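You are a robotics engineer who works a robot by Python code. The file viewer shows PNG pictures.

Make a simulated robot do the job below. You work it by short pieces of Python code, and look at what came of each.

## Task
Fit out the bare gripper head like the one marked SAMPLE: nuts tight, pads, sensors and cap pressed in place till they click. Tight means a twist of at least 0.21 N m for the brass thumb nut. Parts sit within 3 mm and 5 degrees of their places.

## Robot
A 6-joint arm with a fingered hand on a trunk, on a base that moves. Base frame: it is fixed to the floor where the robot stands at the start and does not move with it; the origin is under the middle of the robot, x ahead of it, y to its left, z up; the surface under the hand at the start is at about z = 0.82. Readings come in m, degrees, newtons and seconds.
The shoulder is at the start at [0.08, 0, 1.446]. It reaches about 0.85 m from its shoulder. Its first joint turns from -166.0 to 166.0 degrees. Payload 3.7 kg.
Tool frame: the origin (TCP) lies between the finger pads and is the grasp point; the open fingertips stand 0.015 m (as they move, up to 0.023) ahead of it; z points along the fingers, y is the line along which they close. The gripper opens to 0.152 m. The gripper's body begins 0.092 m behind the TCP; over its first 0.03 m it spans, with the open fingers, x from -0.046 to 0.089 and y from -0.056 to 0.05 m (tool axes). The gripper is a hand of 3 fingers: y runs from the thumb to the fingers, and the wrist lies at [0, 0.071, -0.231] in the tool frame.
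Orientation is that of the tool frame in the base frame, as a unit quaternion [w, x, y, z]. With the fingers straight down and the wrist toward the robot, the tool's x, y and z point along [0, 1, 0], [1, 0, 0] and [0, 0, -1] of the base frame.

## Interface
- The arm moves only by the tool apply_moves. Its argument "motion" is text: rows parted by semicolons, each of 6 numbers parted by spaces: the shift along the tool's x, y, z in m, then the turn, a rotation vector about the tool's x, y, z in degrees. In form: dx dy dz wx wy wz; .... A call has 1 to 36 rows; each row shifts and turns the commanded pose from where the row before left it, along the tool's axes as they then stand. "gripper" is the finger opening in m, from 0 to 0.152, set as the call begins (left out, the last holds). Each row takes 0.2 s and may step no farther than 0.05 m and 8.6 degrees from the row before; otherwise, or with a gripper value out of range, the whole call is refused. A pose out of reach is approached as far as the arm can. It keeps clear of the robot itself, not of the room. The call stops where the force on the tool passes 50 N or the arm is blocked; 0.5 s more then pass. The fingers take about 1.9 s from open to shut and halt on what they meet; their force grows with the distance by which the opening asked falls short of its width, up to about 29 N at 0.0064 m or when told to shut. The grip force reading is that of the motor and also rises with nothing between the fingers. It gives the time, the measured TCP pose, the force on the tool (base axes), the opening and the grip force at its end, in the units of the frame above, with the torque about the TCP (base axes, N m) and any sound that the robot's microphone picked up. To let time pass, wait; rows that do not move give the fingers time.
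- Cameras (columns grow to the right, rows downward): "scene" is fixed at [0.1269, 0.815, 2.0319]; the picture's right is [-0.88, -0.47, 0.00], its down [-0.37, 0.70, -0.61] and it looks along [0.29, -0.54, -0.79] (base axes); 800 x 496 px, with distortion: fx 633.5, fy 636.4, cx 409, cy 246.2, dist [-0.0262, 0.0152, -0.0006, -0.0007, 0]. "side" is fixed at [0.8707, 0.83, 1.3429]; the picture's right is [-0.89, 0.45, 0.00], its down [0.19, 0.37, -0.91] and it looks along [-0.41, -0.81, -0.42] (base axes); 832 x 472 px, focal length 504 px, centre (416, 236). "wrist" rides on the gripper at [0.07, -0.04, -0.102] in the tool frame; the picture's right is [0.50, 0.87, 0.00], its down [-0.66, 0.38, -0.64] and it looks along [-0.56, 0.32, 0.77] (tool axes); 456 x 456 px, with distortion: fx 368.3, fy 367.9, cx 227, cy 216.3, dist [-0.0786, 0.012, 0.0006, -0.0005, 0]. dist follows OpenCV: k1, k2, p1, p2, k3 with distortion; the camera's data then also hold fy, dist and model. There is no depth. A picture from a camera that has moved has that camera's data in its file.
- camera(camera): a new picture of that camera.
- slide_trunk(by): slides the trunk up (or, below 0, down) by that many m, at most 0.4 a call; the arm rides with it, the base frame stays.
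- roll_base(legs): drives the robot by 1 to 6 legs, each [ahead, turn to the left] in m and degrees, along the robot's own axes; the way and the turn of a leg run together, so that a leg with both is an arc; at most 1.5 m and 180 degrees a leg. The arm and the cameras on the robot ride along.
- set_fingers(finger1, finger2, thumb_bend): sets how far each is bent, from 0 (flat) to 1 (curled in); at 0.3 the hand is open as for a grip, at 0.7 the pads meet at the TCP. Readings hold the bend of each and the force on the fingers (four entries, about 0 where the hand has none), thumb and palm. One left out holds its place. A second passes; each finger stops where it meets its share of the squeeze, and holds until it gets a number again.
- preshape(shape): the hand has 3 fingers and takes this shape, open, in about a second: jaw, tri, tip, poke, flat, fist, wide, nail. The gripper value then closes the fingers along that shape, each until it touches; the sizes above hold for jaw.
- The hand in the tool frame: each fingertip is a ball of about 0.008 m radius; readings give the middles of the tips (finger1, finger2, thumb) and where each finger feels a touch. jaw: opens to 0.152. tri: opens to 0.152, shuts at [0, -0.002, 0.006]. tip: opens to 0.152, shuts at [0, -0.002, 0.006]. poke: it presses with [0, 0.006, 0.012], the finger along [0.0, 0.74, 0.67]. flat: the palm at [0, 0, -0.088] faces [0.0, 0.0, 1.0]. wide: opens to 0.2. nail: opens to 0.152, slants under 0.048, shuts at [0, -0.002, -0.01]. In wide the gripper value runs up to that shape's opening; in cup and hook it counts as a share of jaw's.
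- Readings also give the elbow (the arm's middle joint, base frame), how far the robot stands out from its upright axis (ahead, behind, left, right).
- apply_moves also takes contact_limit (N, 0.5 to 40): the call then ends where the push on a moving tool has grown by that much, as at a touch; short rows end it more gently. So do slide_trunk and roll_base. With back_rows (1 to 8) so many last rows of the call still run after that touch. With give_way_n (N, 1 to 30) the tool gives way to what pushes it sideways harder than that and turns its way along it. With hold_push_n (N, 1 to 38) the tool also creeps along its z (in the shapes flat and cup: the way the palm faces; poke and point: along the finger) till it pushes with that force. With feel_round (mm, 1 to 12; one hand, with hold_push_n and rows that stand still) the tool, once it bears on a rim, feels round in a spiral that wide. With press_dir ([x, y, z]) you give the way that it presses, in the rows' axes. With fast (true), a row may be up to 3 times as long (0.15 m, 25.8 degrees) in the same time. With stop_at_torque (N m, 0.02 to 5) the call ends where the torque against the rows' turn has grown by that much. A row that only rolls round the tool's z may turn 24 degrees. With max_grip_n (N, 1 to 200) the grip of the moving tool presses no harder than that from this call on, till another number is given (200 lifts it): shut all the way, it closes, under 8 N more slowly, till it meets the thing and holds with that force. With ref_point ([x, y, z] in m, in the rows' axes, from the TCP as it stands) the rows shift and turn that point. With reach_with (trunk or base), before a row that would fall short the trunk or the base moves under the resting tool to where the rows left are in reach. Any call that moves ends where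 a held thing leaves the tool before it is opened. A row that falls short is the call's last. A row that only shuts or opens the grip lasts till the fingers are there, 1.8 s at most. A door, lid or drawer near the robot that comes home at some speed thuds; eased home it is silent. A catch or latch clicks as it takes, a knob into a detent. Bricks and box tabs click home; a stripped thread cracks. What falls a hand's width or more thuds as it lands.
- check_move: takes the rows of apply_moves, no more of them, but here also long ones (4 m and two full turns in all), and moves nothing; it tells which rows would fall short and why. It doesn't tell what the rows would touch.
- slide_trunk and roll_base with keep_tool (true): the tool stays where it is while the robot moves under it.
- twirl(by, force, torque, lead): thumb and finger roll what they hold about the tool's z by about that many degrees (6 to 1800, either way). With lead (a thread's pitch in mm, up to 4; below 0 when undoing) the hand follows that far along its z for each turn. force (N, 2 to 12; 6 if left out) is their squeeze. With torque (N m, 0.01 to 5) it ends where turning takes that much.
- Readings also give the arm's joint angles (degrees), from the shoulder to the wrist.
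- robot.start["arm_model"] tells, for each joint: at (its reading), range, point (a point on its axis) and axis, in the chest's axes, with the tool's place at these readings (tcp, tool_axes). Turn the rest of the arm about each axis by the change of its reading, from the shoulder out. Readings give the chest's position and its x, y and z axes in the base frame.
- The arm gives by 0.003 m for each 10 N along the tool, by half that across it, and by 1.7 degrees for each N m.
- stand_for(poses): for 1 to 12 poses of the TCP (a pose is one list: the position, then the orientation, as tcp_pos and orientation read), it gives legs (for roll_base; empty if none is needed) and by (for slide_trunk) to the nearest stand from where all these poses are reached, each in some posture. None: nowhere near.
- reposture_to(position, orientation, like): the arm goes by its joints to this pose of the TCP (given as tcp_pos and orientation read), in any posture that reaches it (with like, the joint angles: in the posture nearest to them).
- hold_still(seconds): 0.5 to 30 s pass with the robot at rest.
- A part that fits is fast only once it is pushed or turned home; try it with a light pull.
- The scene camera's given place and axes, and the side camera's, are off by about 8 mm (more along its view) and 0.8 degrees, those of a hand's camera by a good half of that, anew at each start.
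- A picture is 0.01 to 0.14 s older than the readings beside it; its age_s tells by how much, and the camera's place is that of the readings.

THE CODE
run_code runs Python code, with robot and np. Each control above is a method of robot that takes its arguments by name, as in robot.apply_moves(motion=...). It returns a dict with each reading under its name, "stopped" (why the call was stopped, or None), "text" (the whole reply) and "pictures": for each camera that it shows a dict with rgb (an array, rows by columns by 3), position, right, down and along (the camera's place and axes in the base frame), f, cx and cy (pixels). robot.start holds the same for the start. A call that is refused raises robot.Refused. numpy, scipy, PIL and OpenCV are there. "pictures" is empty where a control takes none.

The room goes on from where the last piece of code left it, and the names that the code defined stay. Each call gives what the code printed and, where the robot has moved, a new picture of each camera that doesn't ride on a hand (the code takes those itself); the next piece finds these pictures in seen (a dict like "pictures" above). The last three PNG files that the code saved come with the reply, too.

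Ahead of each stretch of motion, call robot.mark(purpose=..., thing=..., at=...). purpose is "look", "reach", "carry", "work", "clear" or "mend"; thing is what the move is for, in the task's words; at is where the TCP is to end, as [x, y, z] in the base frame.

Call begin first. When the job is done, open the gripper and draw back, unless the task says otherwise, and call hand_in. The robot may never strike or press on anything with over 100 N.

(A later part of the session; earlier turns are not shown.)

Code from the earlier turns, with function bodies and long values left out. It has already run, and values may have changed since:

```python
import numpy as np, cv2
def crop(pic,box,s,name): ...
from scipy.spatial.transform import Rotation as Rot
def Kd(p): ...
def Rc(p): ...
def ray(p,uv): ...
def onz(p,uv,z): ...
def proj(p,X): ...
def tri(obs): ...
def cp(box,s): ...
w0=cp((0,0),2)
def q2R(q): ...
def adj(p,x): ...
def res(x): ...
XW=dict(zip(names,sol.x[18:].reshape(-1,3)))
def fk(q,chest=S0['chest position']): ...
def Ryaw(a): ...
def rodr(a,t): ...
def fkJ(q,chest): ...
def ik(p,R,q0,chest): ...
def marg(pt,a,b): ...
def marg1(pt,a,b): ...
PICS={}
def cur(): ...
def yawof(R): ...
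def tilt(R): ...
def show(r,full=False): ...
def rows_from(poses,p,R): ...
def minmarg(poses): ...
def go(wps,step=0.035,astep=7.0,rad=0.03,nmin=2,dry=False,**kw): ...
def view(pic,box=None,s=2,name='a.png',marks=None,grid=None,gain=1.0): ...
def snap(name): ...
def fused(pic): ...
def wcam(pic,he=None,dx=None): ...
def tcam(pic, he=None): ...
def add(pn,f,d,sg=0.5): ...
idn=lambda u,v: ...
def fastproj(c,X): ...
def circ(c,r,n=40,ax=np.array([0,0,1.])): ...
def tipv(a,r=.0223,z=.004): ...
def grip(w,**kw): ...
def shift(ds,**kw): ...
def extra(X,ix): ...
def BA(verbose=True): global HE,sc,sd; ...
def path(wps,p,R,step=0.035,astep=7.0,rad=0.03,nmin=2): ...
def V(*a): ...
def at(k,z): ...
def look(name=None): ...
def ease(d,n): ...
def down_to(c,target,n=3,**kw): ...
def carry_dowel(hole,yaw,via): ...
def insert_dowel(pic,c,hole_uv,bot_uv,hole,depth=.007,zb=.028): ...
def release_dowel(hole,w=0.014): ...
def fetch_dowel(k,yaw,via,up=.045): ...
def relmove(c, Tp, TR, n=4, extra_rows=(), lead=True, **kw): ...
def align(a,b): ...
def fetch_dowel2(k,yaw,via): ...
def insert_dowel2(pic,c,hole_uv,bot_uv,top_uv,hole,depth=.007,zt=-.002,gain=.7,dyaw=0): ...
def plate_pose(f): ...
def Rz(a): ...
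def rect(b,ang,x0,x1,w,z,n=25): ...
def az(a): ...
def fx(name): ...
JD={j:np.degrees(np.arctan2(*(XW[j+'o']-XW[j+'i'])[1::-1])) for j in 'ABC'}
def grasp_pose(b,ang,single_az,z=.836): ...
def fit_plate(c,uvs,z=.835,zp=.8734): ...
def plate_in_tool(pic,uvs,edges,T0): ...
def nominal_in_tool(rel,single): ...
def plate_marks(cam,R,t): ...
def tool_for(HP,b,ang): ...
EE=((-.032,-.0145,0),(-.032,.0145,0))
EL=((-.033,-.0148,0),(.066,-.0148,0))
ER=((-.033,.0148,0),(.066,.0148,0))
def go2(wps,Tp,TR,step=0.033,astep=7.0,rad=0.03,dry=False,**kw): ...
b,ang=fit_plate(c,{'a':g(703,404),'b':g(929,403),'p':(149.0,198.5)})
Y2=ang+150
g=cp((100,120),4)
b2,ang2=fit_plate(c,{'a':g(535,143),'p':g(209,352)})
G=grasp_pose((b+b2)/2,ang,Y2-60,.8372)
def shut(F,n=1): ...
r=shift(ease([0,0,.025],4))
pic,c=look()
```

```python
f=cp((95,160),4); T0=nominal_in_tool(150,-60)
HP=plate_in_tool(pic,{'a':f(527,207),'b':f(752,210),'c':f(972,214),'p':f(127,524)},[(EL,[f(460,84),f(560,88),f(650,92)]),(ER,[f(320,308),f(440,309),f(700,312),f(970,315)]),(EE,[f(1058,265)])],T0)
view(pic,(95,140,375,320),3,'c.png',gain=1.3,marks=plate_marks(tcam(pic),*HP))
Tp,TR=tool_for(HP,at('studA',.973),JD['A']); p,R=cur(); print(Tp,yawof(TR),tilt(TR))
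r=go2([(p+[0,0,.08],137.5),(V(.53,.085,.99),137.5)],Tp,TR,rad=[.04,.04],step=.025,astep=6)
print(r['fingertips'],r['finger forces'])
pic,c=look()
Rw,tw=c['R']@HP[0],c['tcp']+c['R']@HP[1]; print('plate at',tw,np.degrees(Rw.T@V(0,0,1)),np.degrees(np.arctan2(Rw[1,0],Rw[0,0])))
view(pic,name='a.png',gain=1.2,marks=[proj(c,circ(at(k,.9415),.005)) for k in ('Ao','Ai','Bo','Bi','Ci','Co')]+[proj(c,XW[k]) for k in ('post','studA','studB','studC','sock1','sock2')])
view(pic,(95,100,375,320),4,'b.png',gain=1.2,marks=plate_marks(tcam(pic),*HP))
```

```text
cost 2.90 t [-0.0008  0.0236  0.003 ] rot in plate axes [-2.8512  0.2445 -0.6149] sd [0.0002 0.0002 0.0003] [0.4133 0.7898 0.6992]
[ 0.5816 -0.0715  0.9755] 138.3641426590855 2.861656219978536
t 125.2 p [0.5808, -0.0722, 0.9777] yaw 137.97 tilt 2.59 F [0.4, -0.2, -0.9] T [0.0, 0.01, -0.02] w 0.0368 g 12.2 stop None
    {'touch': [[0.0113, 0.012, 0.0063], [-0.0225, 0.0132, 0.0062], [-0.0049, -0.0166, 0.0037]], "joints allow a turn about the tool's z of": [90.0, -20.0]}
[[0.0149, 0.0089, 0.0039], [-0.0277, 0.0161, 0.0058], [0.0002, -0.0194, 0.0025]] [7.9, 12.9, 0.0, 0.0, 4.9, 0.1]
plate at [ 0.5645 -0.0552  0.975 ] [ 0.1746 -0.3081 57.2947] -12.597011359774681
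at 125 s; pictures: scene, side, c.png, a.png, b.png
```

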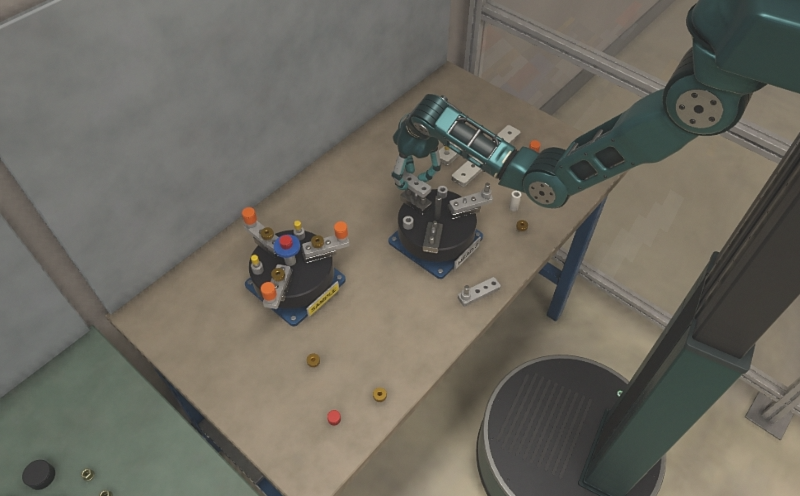

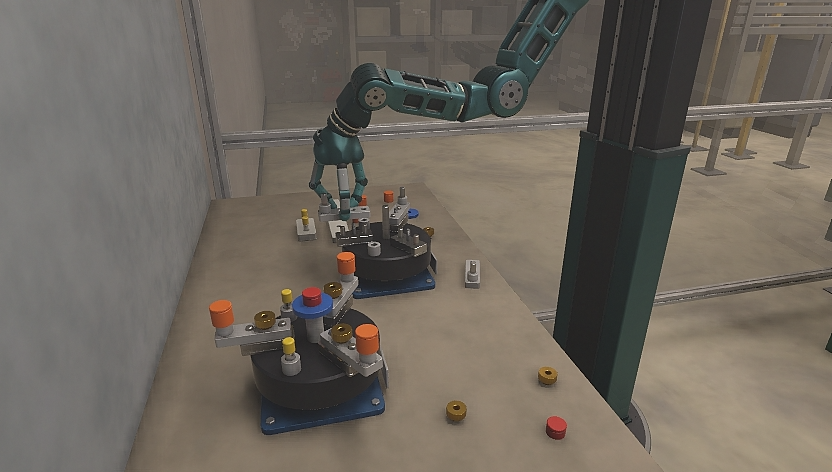

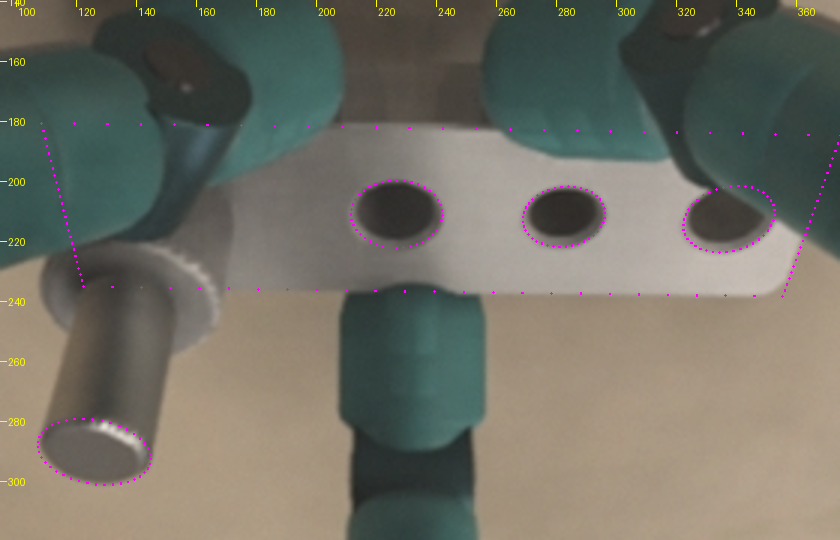

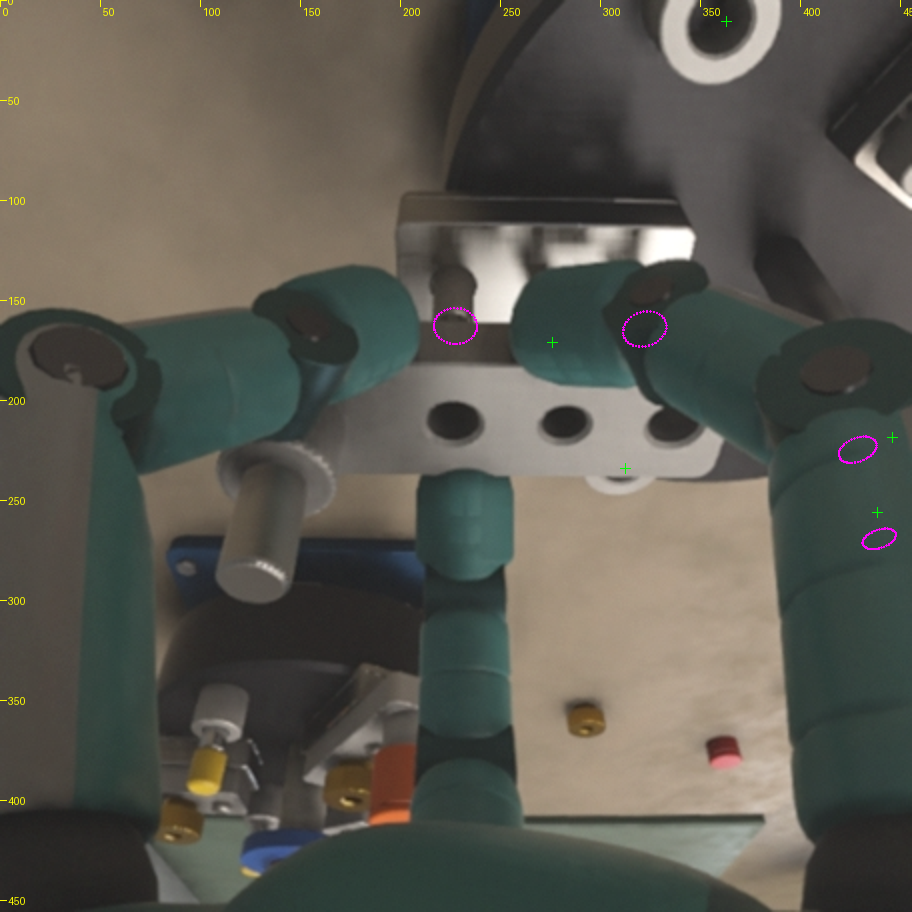

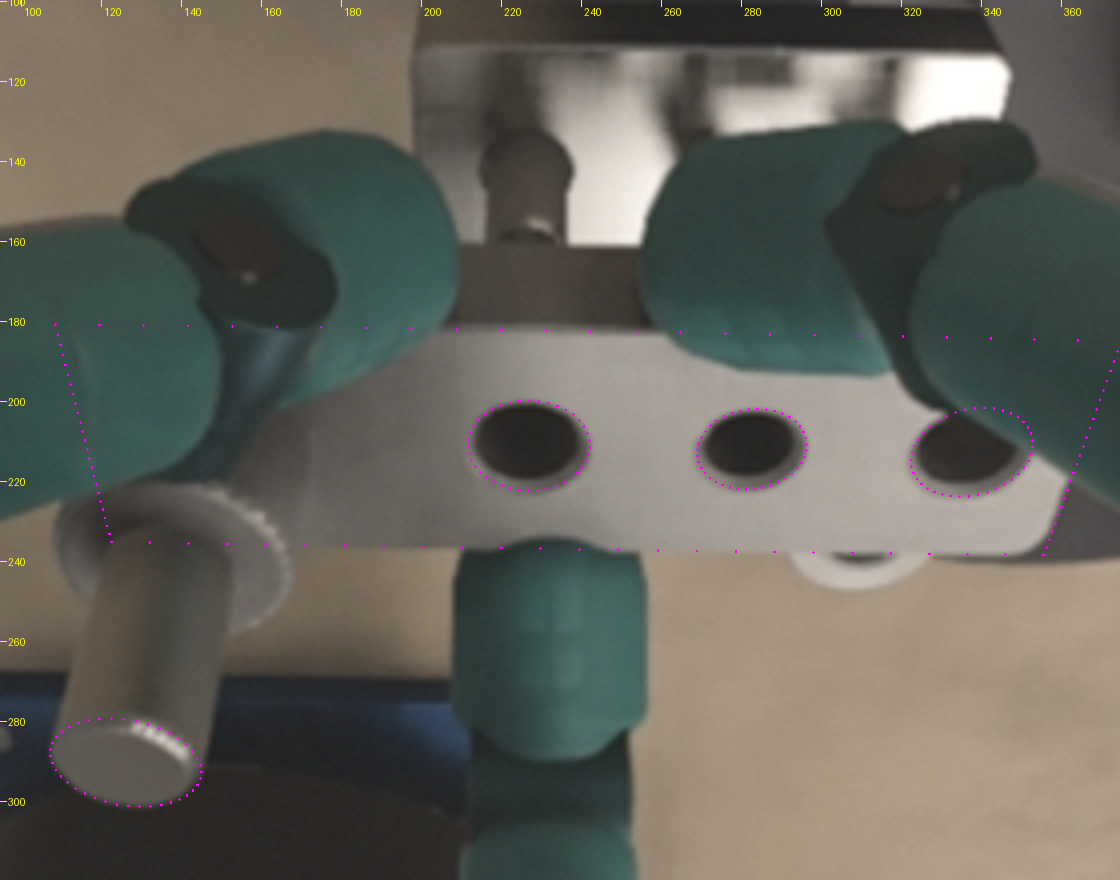

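```python
n=pic['name']; add(n,cp((95,100),4),{'Ao':(527,172)},0.4); add(n,w0,{'sock1':(721,21),'nut1':(587,727),'cap':(726,760)},0.8)
sdX=BA(); c=wcam(pic); print(pic['dx'])
def seat_plate(c,HP,j,gain=.6):
    Rw,tw=c['R']@HP[0],c['tcp']+c['R']@HP[1]; print('plate at',tw,XW['stud'+j])
    Tp,TR=tool_for(HP,at('stud'+j,.9645),JD[j]); w=Rot.from_matrix(TR@c['R'].T).as_rotvec(); print(np.degrees(w))
    TR=Rot.from_rotvec(w*gain).as_matrix()@c['R']; Tp=at('stud'+j,.9645)-TR@HP[1]; print(Tp-c['tcp'])
    r=relmove(c,Tp,TR,3,[V(0,0,-.002)]*14,contact_limit=6); print(r['fingertips'],r['finger forces'])
    pic,c=look(); print('plate at',c['tcp']+c['R']@HP[1]); return r,pic,c
r,pic,c=seat_plate(c,HP,'A')
view(pic,(95,100,375,320),4,'b.png',gain=1.2,marks=plate_marks(tcam(pic),*HP))
```

```text
cost 76.61326166809336 HE [-0.0023  0.0048 -0.005  -0.0049 -0.0006 -0.003 ] sd [0.0004 0.0005 0.0008 0.0012 0.0014 0.0014] cam in tool [ 0.0685 -0.0418 -0.1089]
  outlier w10 Bo [0.9222 0.845 ]
[-0.0006  0.0001  0.0002  0.0001  0.0001  0.0001]
plate at [ 0.5639 -0.0551  0.9752] [ 0.5647 -0.0551  0.9473]
[0.3335 0.0963 0.3144]
[ 0.0009  0.     -0.0108]
t 128.9 p [0.5808, -0.0712, 0.9386] yaw 138.70 tilt 2.86 F [-0.2, 0.1, 0.3] T [-0.01, -0.03, 0.0] w 0.0367 g 11.4 stop None
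    {'touch': [[0.0112, 0.0121, 0.0058], [-0.0235, 0.013, 0.0068], [-0.0047, -0.0161, 0.0039]], "joints allow a turn about the tool's z of": [70.0, -20.0]}
[[0.0149, 0.0089, 0.0039], [-0.0277, 0.0161, 0.0058], [0.0002, -0.0194, 0.0025]] [8.2, 13.0, 0.0, 0.1, 5.0, 0.0]
plate at [ 0.5646 -0.0546  0.9366]
at 129 s; pictures: scene, side, b.png
```

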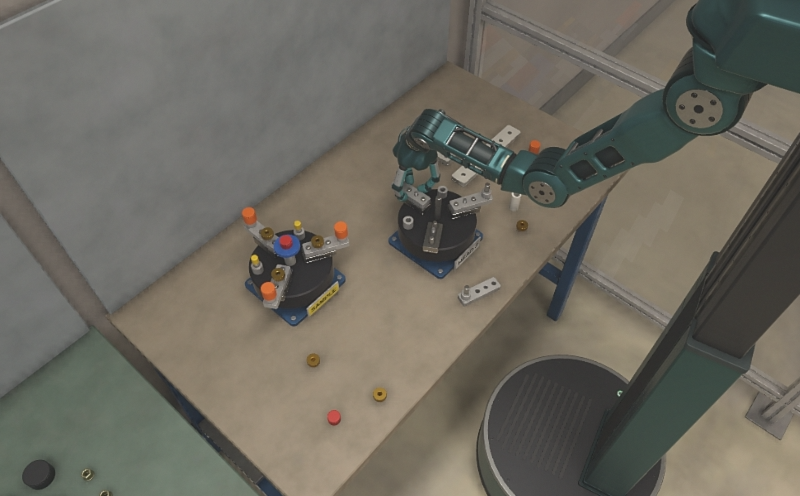

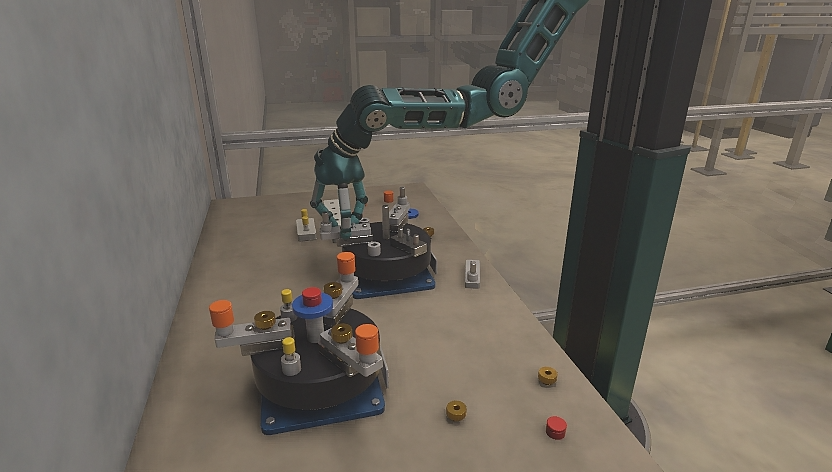

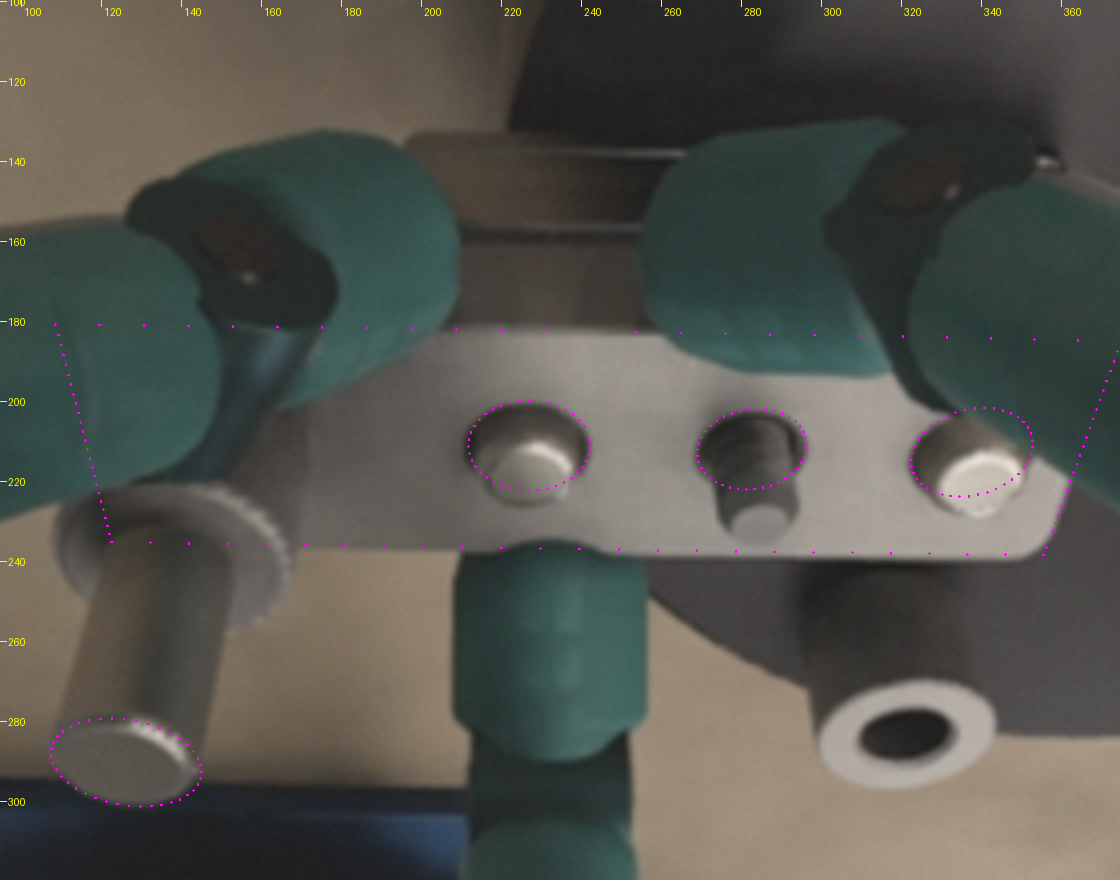

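```python
robot.mark(purpose='clear',thing='finger plate',at=[.581,-.071,1.0])
r=grip(0.062)
pic,c=look(); 
view(pic,(95,100,375,320),3,'c.png',gain=1.2,marks=plate_marks(c,Rz(JD['A']),at('studA',.9378)))
b,ang,_,_=plate_pose('F3'); Y3=ang+30; G=grasp_pose(b,ang,Y3+60,.837)
robot.mark(purpose='reach',thing='finger plate',at=list(G))
p,R=cur()
r=go2([(p+[0,0,.07],138),(V(.43,.03,1.005),125),(G+[0.005,0,.075],Y3+5)],G+[0,0,.043],Ryaw(Y3),rad=[.018,.04,.025],step=.03)
pic,c=look(); print(pic['name'],G-c['tcp'])
view(pic,name='a.png',marks=plate_marks(c,Rz(ang),b),gain=1.1)
view(pic,(170,30,350,230),5,'b.png',gain=1.1)
```

```text
t 129.9 p [0.5812, -0.0709, 0.9379] yaw 138.60 tilt 2.87 F [-0.1, 0.9, 0.1] T [0.02, 0.01, 0.01] w 0.0642 g 0.2 stop None
    {'mean force': [0.23, 0.36, 0.34], "joints allow a turn about the tool's z of": [70.0, -20.0]}
t 133.8 p [0.3536, 0.0497, 0.8807] yaw 87.25 tilt 0.51 F [-0.7, -0.6, 0.3] T [0.01, -0.01, -0.03] w 0.0631 g 0.1 stop None
    {"joints allow a turn about the tool's z of": [10.0, -90.0]}
w53 [-0.0008 -0.0009 -0.0428]
at 134 s; pictures: scene, side, c.png, a.png, b.png
```

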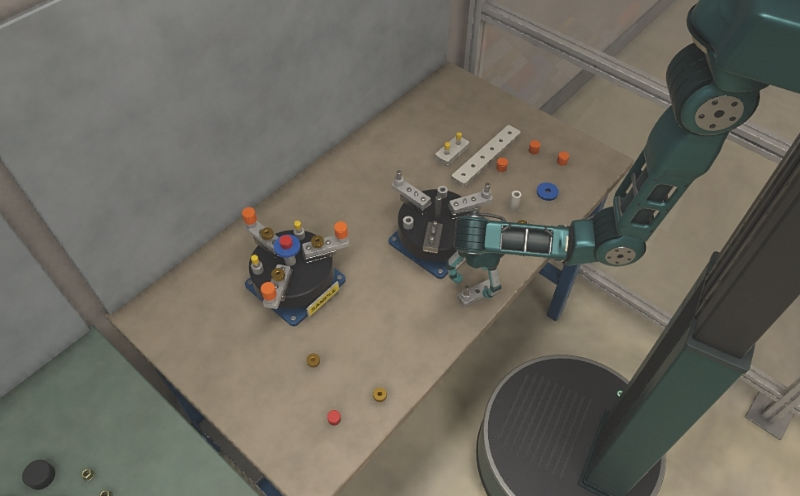

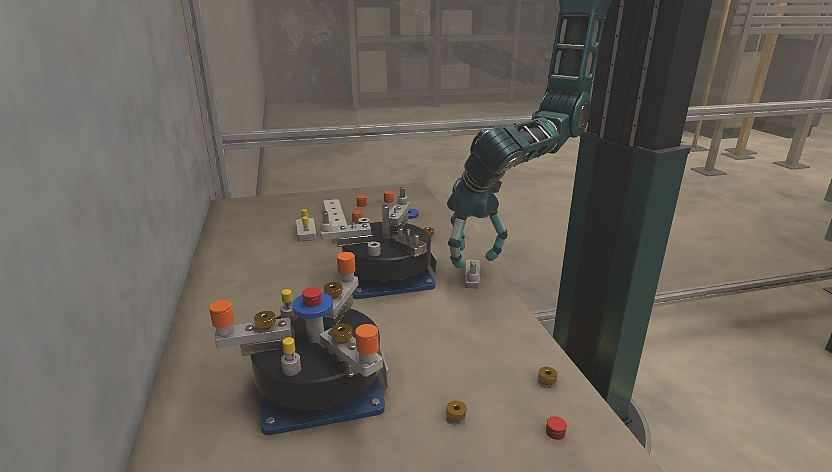

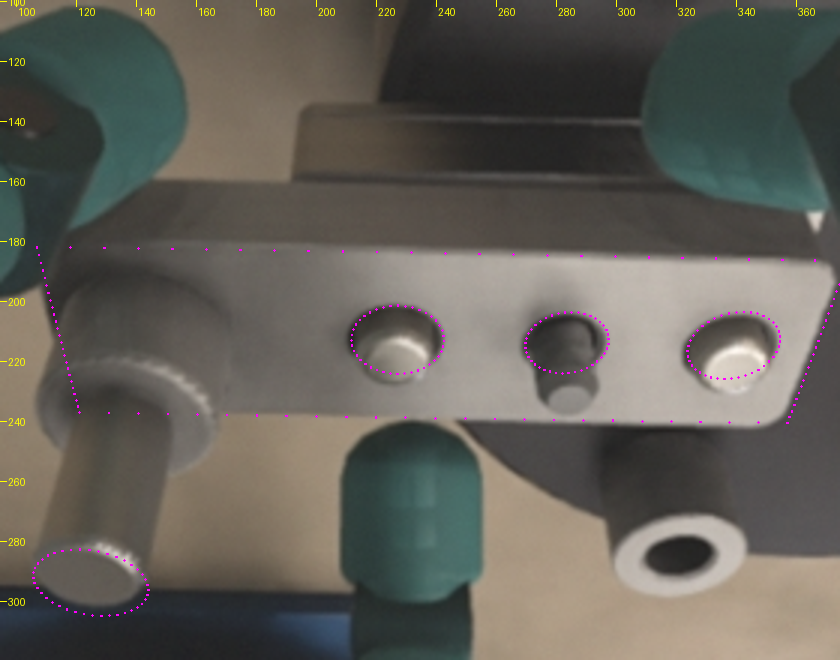

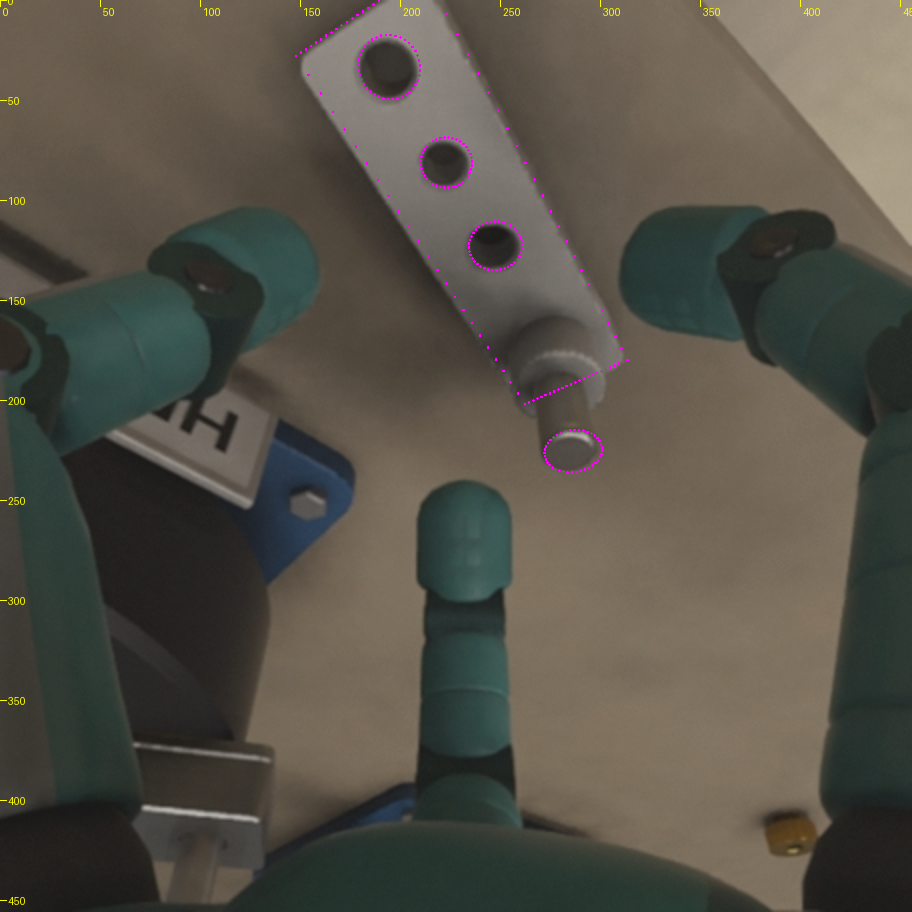

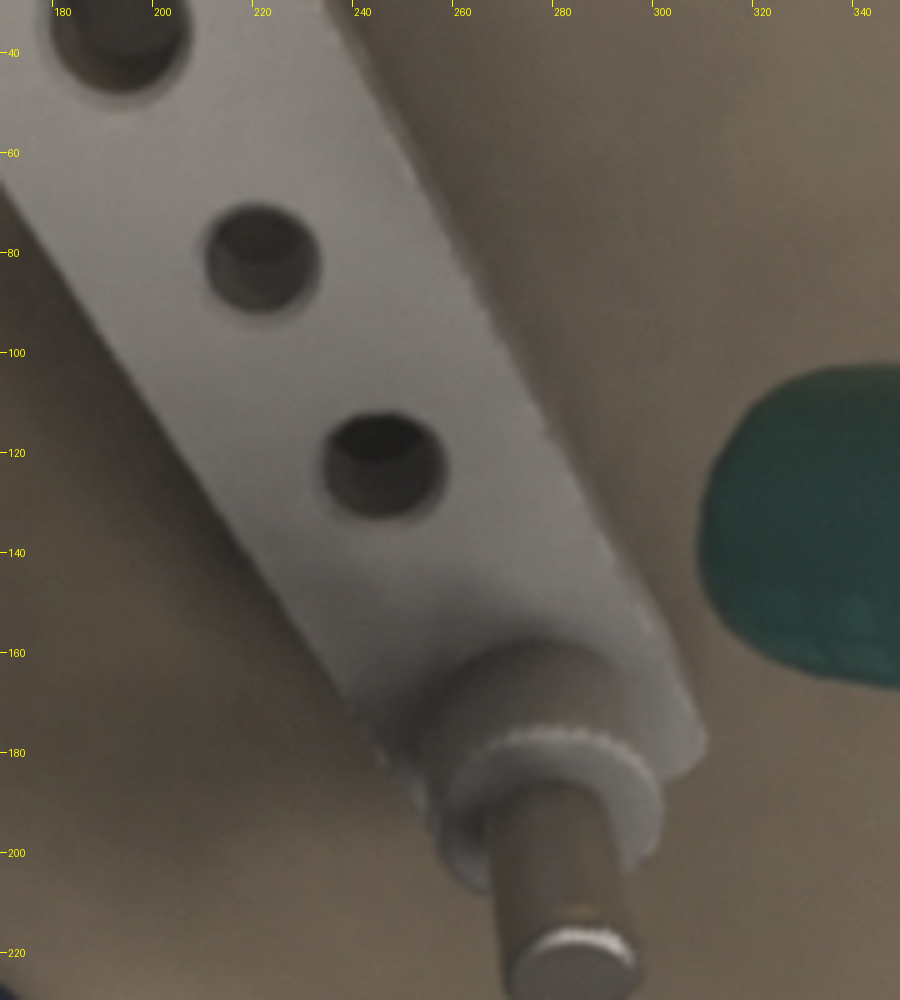

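```python
g=cp((170,30),5)
b,ang=fit_plate(c,{'a':g(383,470),'b':g(260,264),'c':g(120,31),'p':(284.5,226)}); print(b,ang)
Y3=ang+30; G=grasp_pose(b,ang,Y3+60,.8372)
r=relmove(c,G,Rz(Y3-yawof(c['R']))@c['R'],5)
assert r.get('touch') is None, r['touch']
def shut(F,n=4):
    r=show(robot.apply_moves(motion=';'.join(['0 0 0 0 0 0']*n),gripper=0.0,max_grip_n=F)); k=0
    while r['finger_force']<0.6*F and k<2:
        r=show(robot.apply_moves(motion='0 0 0 0 0 0;0 0 0 0 0 0')); k+=1
    print(r['fingertips'],r['finger forces']); return r
r=shut(12,7)
assert r['finger_force']>8
robot.mark(purpose='carry',thing='finger plate',at=[.48,.045,.94])
r=shift(ease([0,0,.03],4)); print(r['fingertips'],r['finger forces'])
pic,c=look()
view(pic,(150,40,370,320),4,'b.png',gain=1.3)
```

```text
scale 0.994 res 0.0002595492345408533
[0.3354 0.0346 0.835 ] 57.262192829063494
t 135.1 p [0.3542, 0.0475, 0.8381] yaw 87.36 tilt 0.51 F [0.6, -0.1, -0.5] T [0.01, 0.01, -0.01] w 0.0631 g 0.0 stop None
    {"joints allow a turn about the tool's z of": [40.0, -90.0]}
t 137.5 p [0.3549, 0.0468, 0.8377] yaw 87.36 tilt 0.51 F [0.6, 0.4, 0.7] T [0.01, 0.0, -0.02] w 0.0381 g 12.2 stop None
    {'mean force': [0.05, -0.08, -0.04], 'touch': [[0.023, 0.0144, 0.0058], [-0.0099, 0.0129, 0.0049], [0.0055, -0.0166, 0.0033]], "joints allow a turn about the tool's z of": [40.0, -90.0]}
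[[0.0275, 0.0157, 0.0064], [-0.0148, 0.0089, 0.0029], [-0.0002, -0.0192, 0.0029]] [11.7, 7.9, 0.0, 0.1, 4.0, 0.0]
t 138.7 p [0.354, 0.0477, 0.8683] yaw 87.36 tilt 0.51 F [-0.3, 0.2, -1.6] T [0.0, -0.03, 0.0] w 0.038 g 11.9 stop None
    {'touch': [[0.0227, 0.0144, 0.0065], [-0.0098, 0.0122, 0.0062], [0.0044, -0.0157, 0.003]], "joints allow a turn about the tool's z of": [20.0, -90.0]}
[[0.0275, 0.0157, 0.0064], [-0.0148, 0.0089, 0.0029], [-0.0002, -0.0192, 0.0029]] [12.0, 7.9, 0.1, 0.0, 4.0, 0.0]
at 139 s; pictures: scene, side, b.png
```

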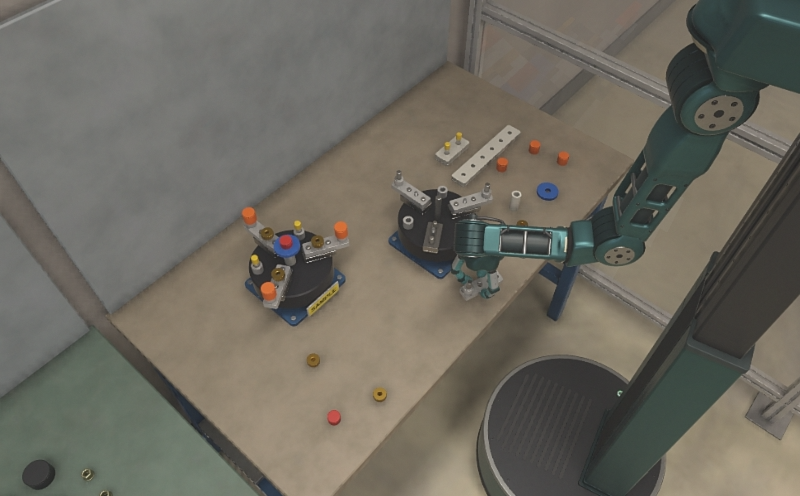

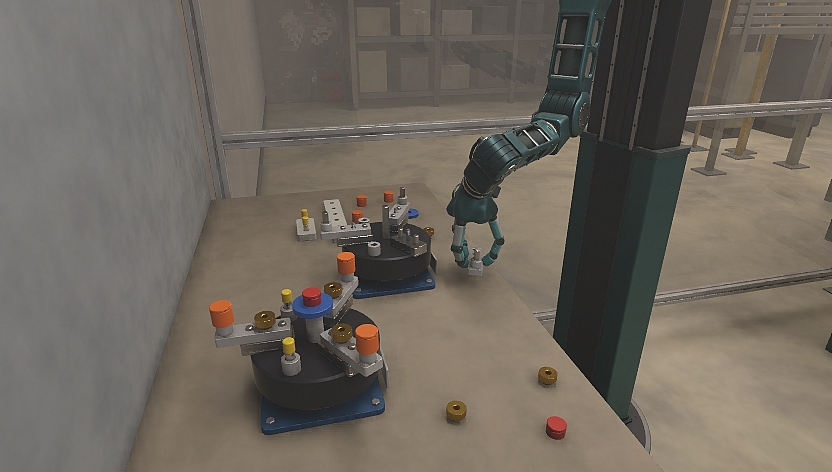

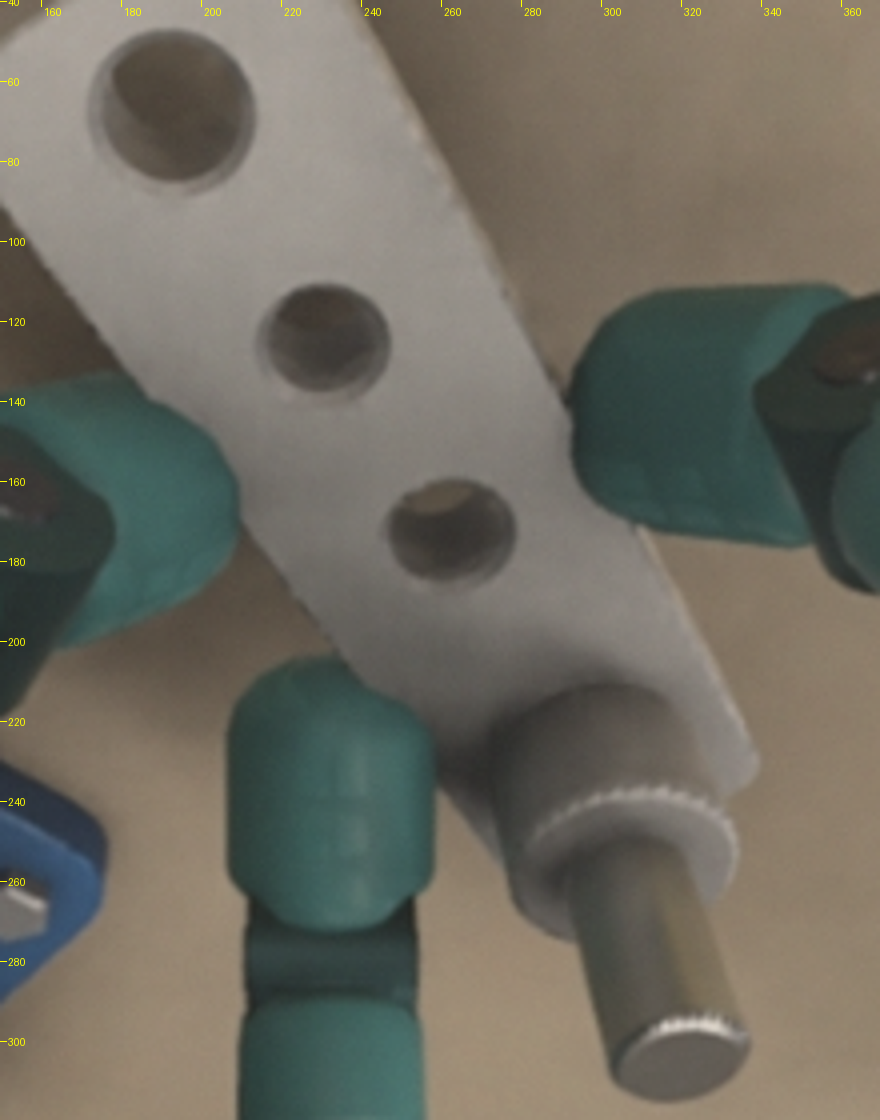

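```python
f=cp((150,40),4); T0=nominal_in_tool(30,60)
HP=plate_in_tool(pic,{'a':f(450,535),'b':f(323,344),'c':f(172,112),'p':f(680,1066)},[(ER,[f(385,55),f(450,185),f(520,320),f(680,605),f(735,715)]),(EL,[f(20,230),f(100,340),f(270,565),f(320,630),f(470,825)]),(EE,[f(35,20)])],T0)
Tp,TR=tool_for(HP,at('studC',.973),JD['C']); p,R=cur(); print(Tp,yawof(TR),tilt(TR))
r=go2([(p+[0.012,0.005,.07],108),(V(.415,.058,.982),130)],Tp,TR,rad=[.035,.03],step=.025,astep=6)
print(r['fingertips'],r['finger forces'])
pic,c=look()
Rw,tw=c['R']@HP[0],c['tcp']+c['R']@HP[1]; print('plate at',tw,np.degrees(Rw.T@V(0,0,1)),np.degrees(np.arctan2(Rw[1,0],Rw[0,0])))
view(pic,name='a.png',gain=1.2,marks=[proj(c,circ(at(k,.9415),.005)) for k in ('Ci','Co')]+[proj(c,XW[k]) for k in ('post','studA','studC','sock2','H_b1','H_b2')])
view(pic,(130,0,370,320),3,'b.png',gain=1.2,marks=plate_marks(tcam(pic),*HP))
```

```text
cost 5.56 t [ 0.0222 -0.0138  0.0001] rot in plate axes [-2.7103  2.5101  0.6109] sd [0.0003 0.0002 0.0007] [0.7774 0.5784 0.2443]
[0.4852 0.0473 0.9735] 137.1247272264059 3.6941045401972143
t 141.7 p [0.4858, 0.0472, 0.9698] yaw 137.04 tilt 4.08 F [0.1, -0.3, -1.2] T [0.0, 0.0, 0.01] w 0.0378 g 11.9 stop None
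    {'touch': [[0.0228, 0.0145, 0.0052], [-0.0108, 0.0117, 0.0059], [0.0053, -0.0162, 0.0036]], "joints allow a turn about the tool's z of": [50.0, -40.0]}
[[0.0275, 0.0157, 0.0064], [-0.0148, 0.0089, 0.0029], [-0.0002, -0.0192, 0.0029]] [12.0, 8.0, 0.1, 0.0, 4.1, 0.0]
plate at [0.4812 0.0216 0.9698] [ 0.3588  0.1491 57.2945] 107.65821758433223
at 142 s; pictures: scene, side, a.png, b.png
```

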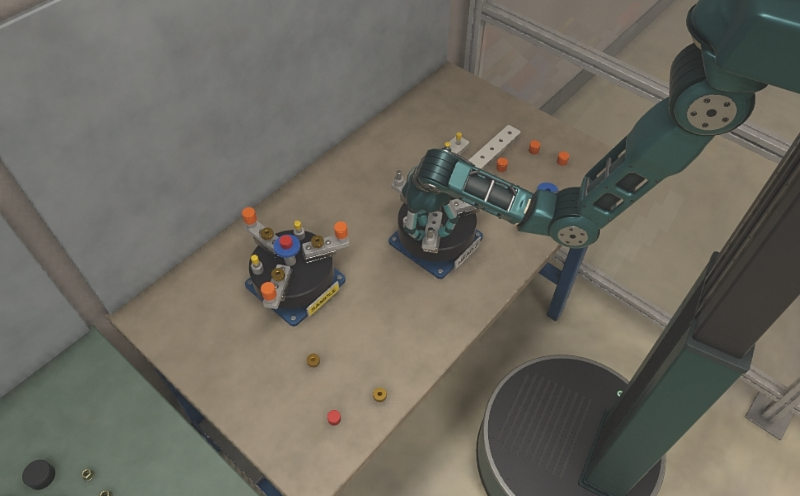

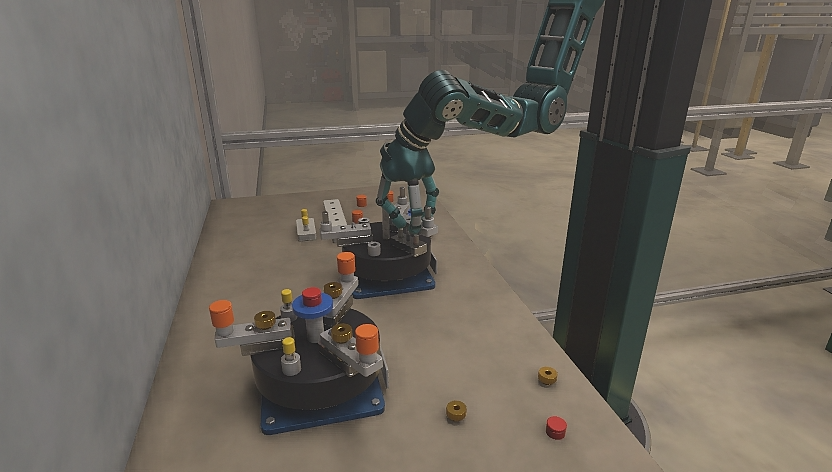

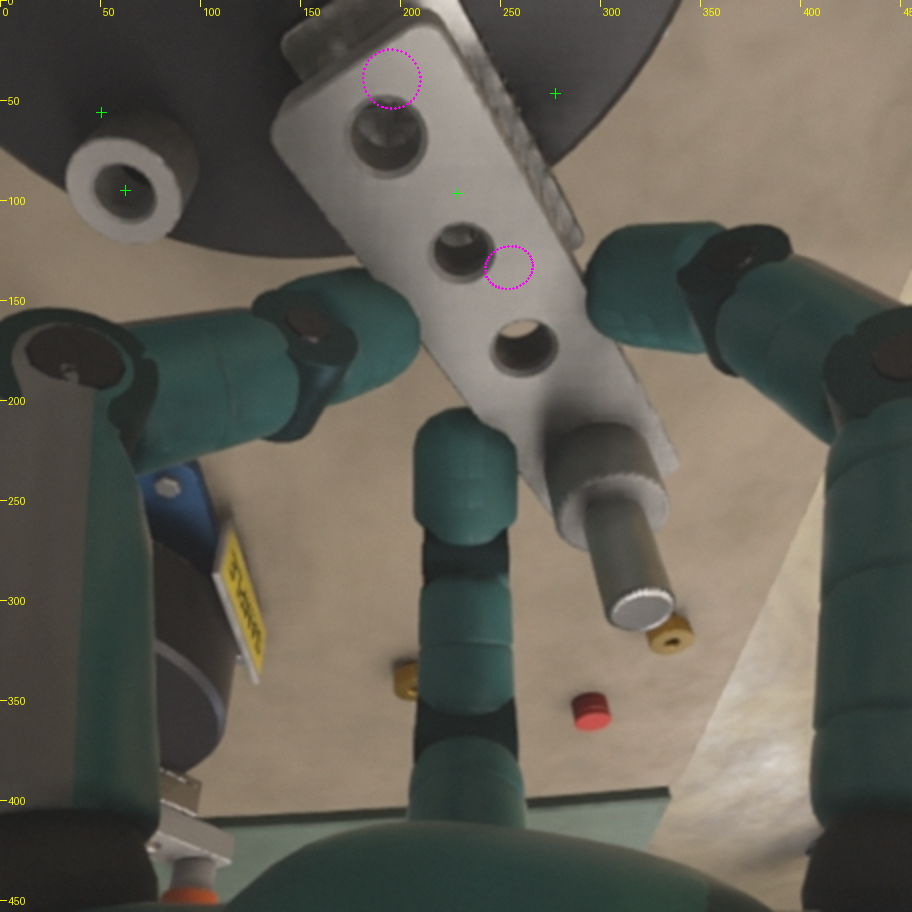

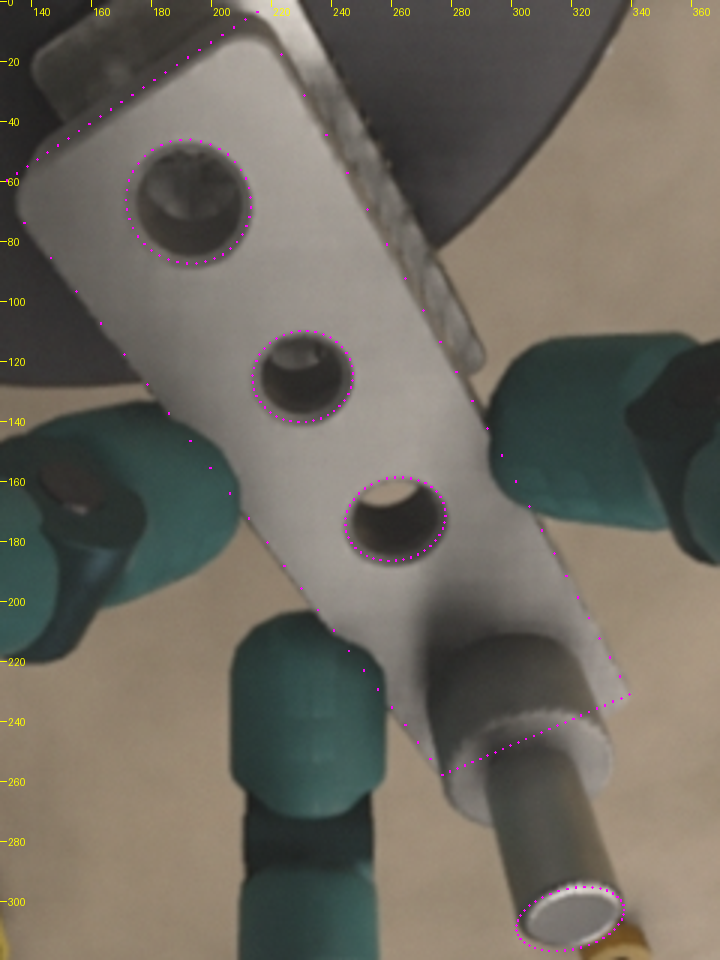

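```python
n=pic['name']; add(n,w0,{'sock2':(125,192),'nut2':(672,641),'cap':(592,721)},0.6)
sdX=BA(); c=wcam(pic); print(pic['dx'])
r,pic,c=seat_plate(c,HP,'C')
view(pic,(130,0,370,320),3,'b.png',gain=1.2,marks=plate_marks(tcam(pic),*HP))
```

```text
cost 78.09176955348678 HE [-0.0023  0.0048 -0.0051 -0.0049 -0.0006 -0.0029] sd [0.0004 0.0005 0.0008 0.0012 0.0014 0.0014] cam in tool [ 0.0685 -0.0418 -0.1089]
  outlier w10 Bo [0.9272 0.8431]
[-0.0003 -0.0002 -0.0001 -0.0002  0.0002  0.0005]
plate at [0.4809 0.0213 0.9697] [0.4803 0.0217 0.9473]
[-0.2824 -0.2621  0.0805]
[-0.0006  0.0003 -0.0053]
t 145.4 p [0.4854, 0.047, 0.9388] yaw 136.88 tilt 4.05 F [0.7, 1.2, 0.4] T [-0.06, 0.0, 0.02] w 0.0367 g 11.1 stop None
    {'touch': [[0.0226, 0.0136, 0.0058], [-0.0102, 0.011, 0.0049], [0.0049, -0.0153, 0.0023]], "joints allow a turn about the tool's z of": [60.0, -40.0]}
[[0.0275, 0.0157, 0.0064], [-0.015, 0.0081, 0.0028], [0.0005, -0.0182, 0.0035]] [12.6, 7.7, 0.1, 0.0, 5.2, 0.0]
plate at [0.4805 0.021  0.938 ]
at 145 s; pictures: scene, side, b.png
```

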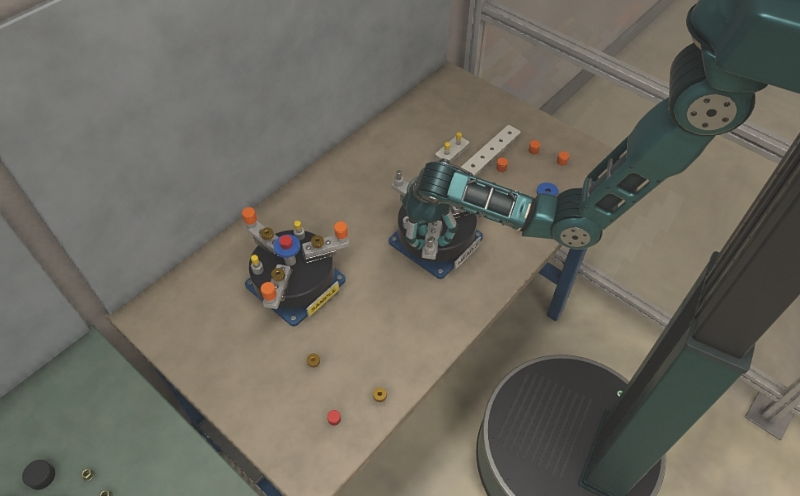

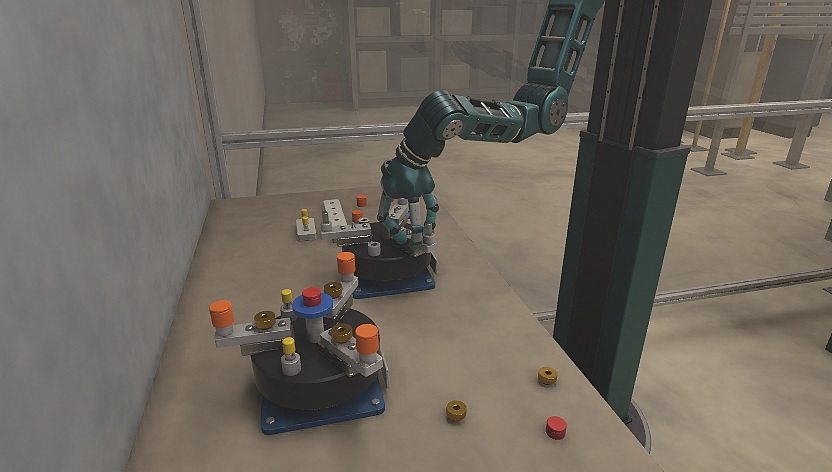

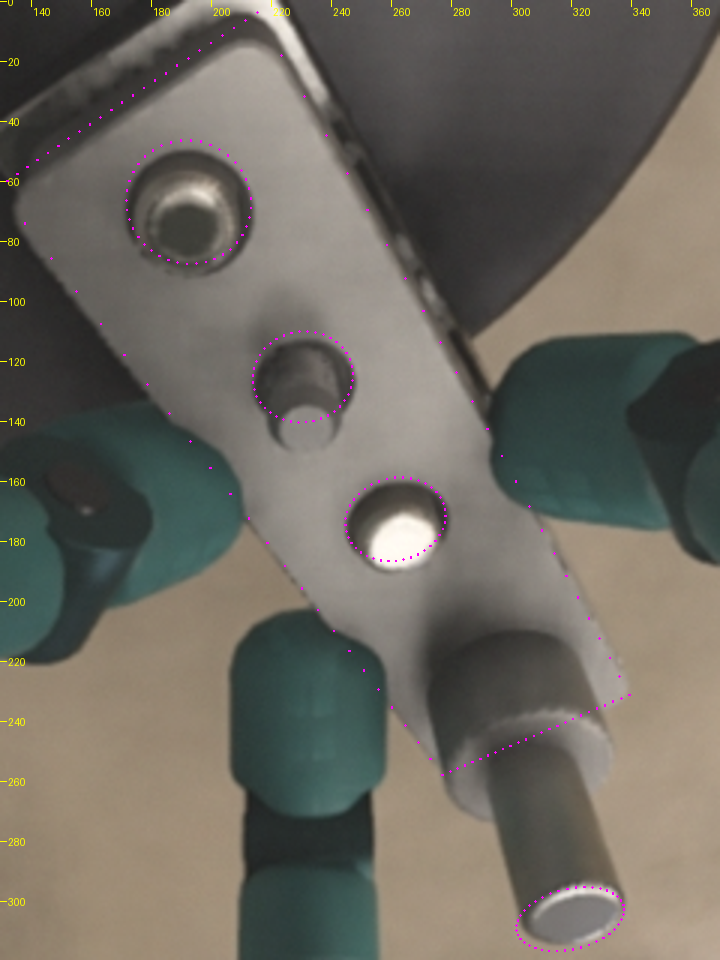

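```python
robot.mark(purpose='clear',thing='finger plate',at=[.485,.047,1.01])
r=grip(0.06)
pic,c=look()
view(pic,(130,0,370,320),3,'b.png',gain=1.2,marks=plate_marks(c,Rz(JD['C']),at('studC',.9378)))
for k in ('nut2','nut1','nut3','cap'):
    print(k,XW[k])
    for h in (1.476,1.40,1.36,1.32,1.28,1.24):
        print('  ',h,' '.join('%4d'%marg1(XW[k],a,[0,0,h]) for a in range(90,220,15)))
for j in 'ABC':
    for h in (1.476,1.40,1.36):
        print(j,h,[' '.join('%4d'%marg1(at('stud'+j,z),a,[0,0,h]) for a in (90,105,120,135,150)) for z in (.956,1.005)])
view(PICS['w39'],(145,275,210,340),12,'a.png',gain=1.5)
```

```text
t 146.8 p [0.4852, 0.0471, 0.9386] yaw 136.88 tilt 3.98 F [0.8, 0.2, 0.1] T [-0.02, 0.0, -0.01] w 0.0603 g 0.0 stop None
    {'mean force': [0.45, 0.01, 0.23], "joints allow a turn about the tool's z of": [60.0, -40.0]}
nut2 [0.417  0.375  0.8386]
   1.476  -99  -99  -99  -99  -99  -99  -99    4   14
   1.4  -99  -99  -99  -99   16   28   35   38   18
   1.36  -99  -99    3   21   28   35   42   33   15
   1.32  -99    7    9   14   21   28   35   30   13
   1.28   -4   -2    2    8   14   21   28   26   11
   1.24  -13   -9   -3    2    9   16   22   23    9
nut1 [0.5778 0.3753 0.8386]
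   1.476  -99  -99  -99  -99  -99  -99  -99  -99  -99
   1.4  -99  -99  -99  -99  -99  -99  -99  -99  -99
   1.36  -99  -99  -99  -99  -99  -99  -99  -99  -99
   1.32  -99  -99  -99  -99  -99  -99  -99  -99   -6
   1.28  -99  -99  -99  -99  -99  -99    0   14    2
   1.24  -99  -99  -99  -99  -99   -4   17   19    0
nut3 [ 0.3299 -0.1742  0.8386]
   1.476   44   53   34   10  -17  -43  -63  -79  -93
   1.4   31   39   26    6  -15  -36  -54  -69  -82
   1.36   24   31   23    5  -14  -33  -50  -64  -76
   1.32   16   24   20    3  -13  -30  -46  -59  -71
   1.28    9   16   15    2  -13  -28  -41  -53  -64
   1.24    2    8   10    0  -12  -25  -37  -48  -57
cap [0.4734 0.46   0.8375]
   1.476  -99  -99  -99  -99  -99  -99  -99  -99  -99
   1.4  -99  -99  -99  -99  -99  -99  -99  -99  -99
   1.36  -99  -99  -99  -99  -99  -99  -99  -99  -99
   1.32  -99  -99  -99  -99  -99  -99  -99    6   16
   1.28  -99  -99  -99  -99  -99  -99   10   22   17
   1.24  -99  -99  -99  -99  -99    6   22   31   15
A 1.476 ['  22   29   37   38   21', '  14   21   28   34   18']
A 1.4 ['  10   17   24   30   16', '   3   10   17   22   14']
A 1.36 ['   5   12   18   24   14', '   0    5   11   16   11']
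B 1.476 ['  15   23   32   29   12', '   7   15   23   24    9']
B 1.4 ['   3   11   18   22    8', '  -2    3   10   14    6']
B 1.36 ['  -1    5   11   16    6', '  -8   -2    3    7    4']
C 1.476 ['   7   15   24   32   30', '   0    8   16   23   26']
C 1.4 ['  -3    4   11   18   24', '  -9   -2    4   10   15']
C 1.36 ['  -8   -1    5   12   17', ' -14   -7   -1    4    8']
at 147 s; pictures: scene, side, b.png, a.png
```

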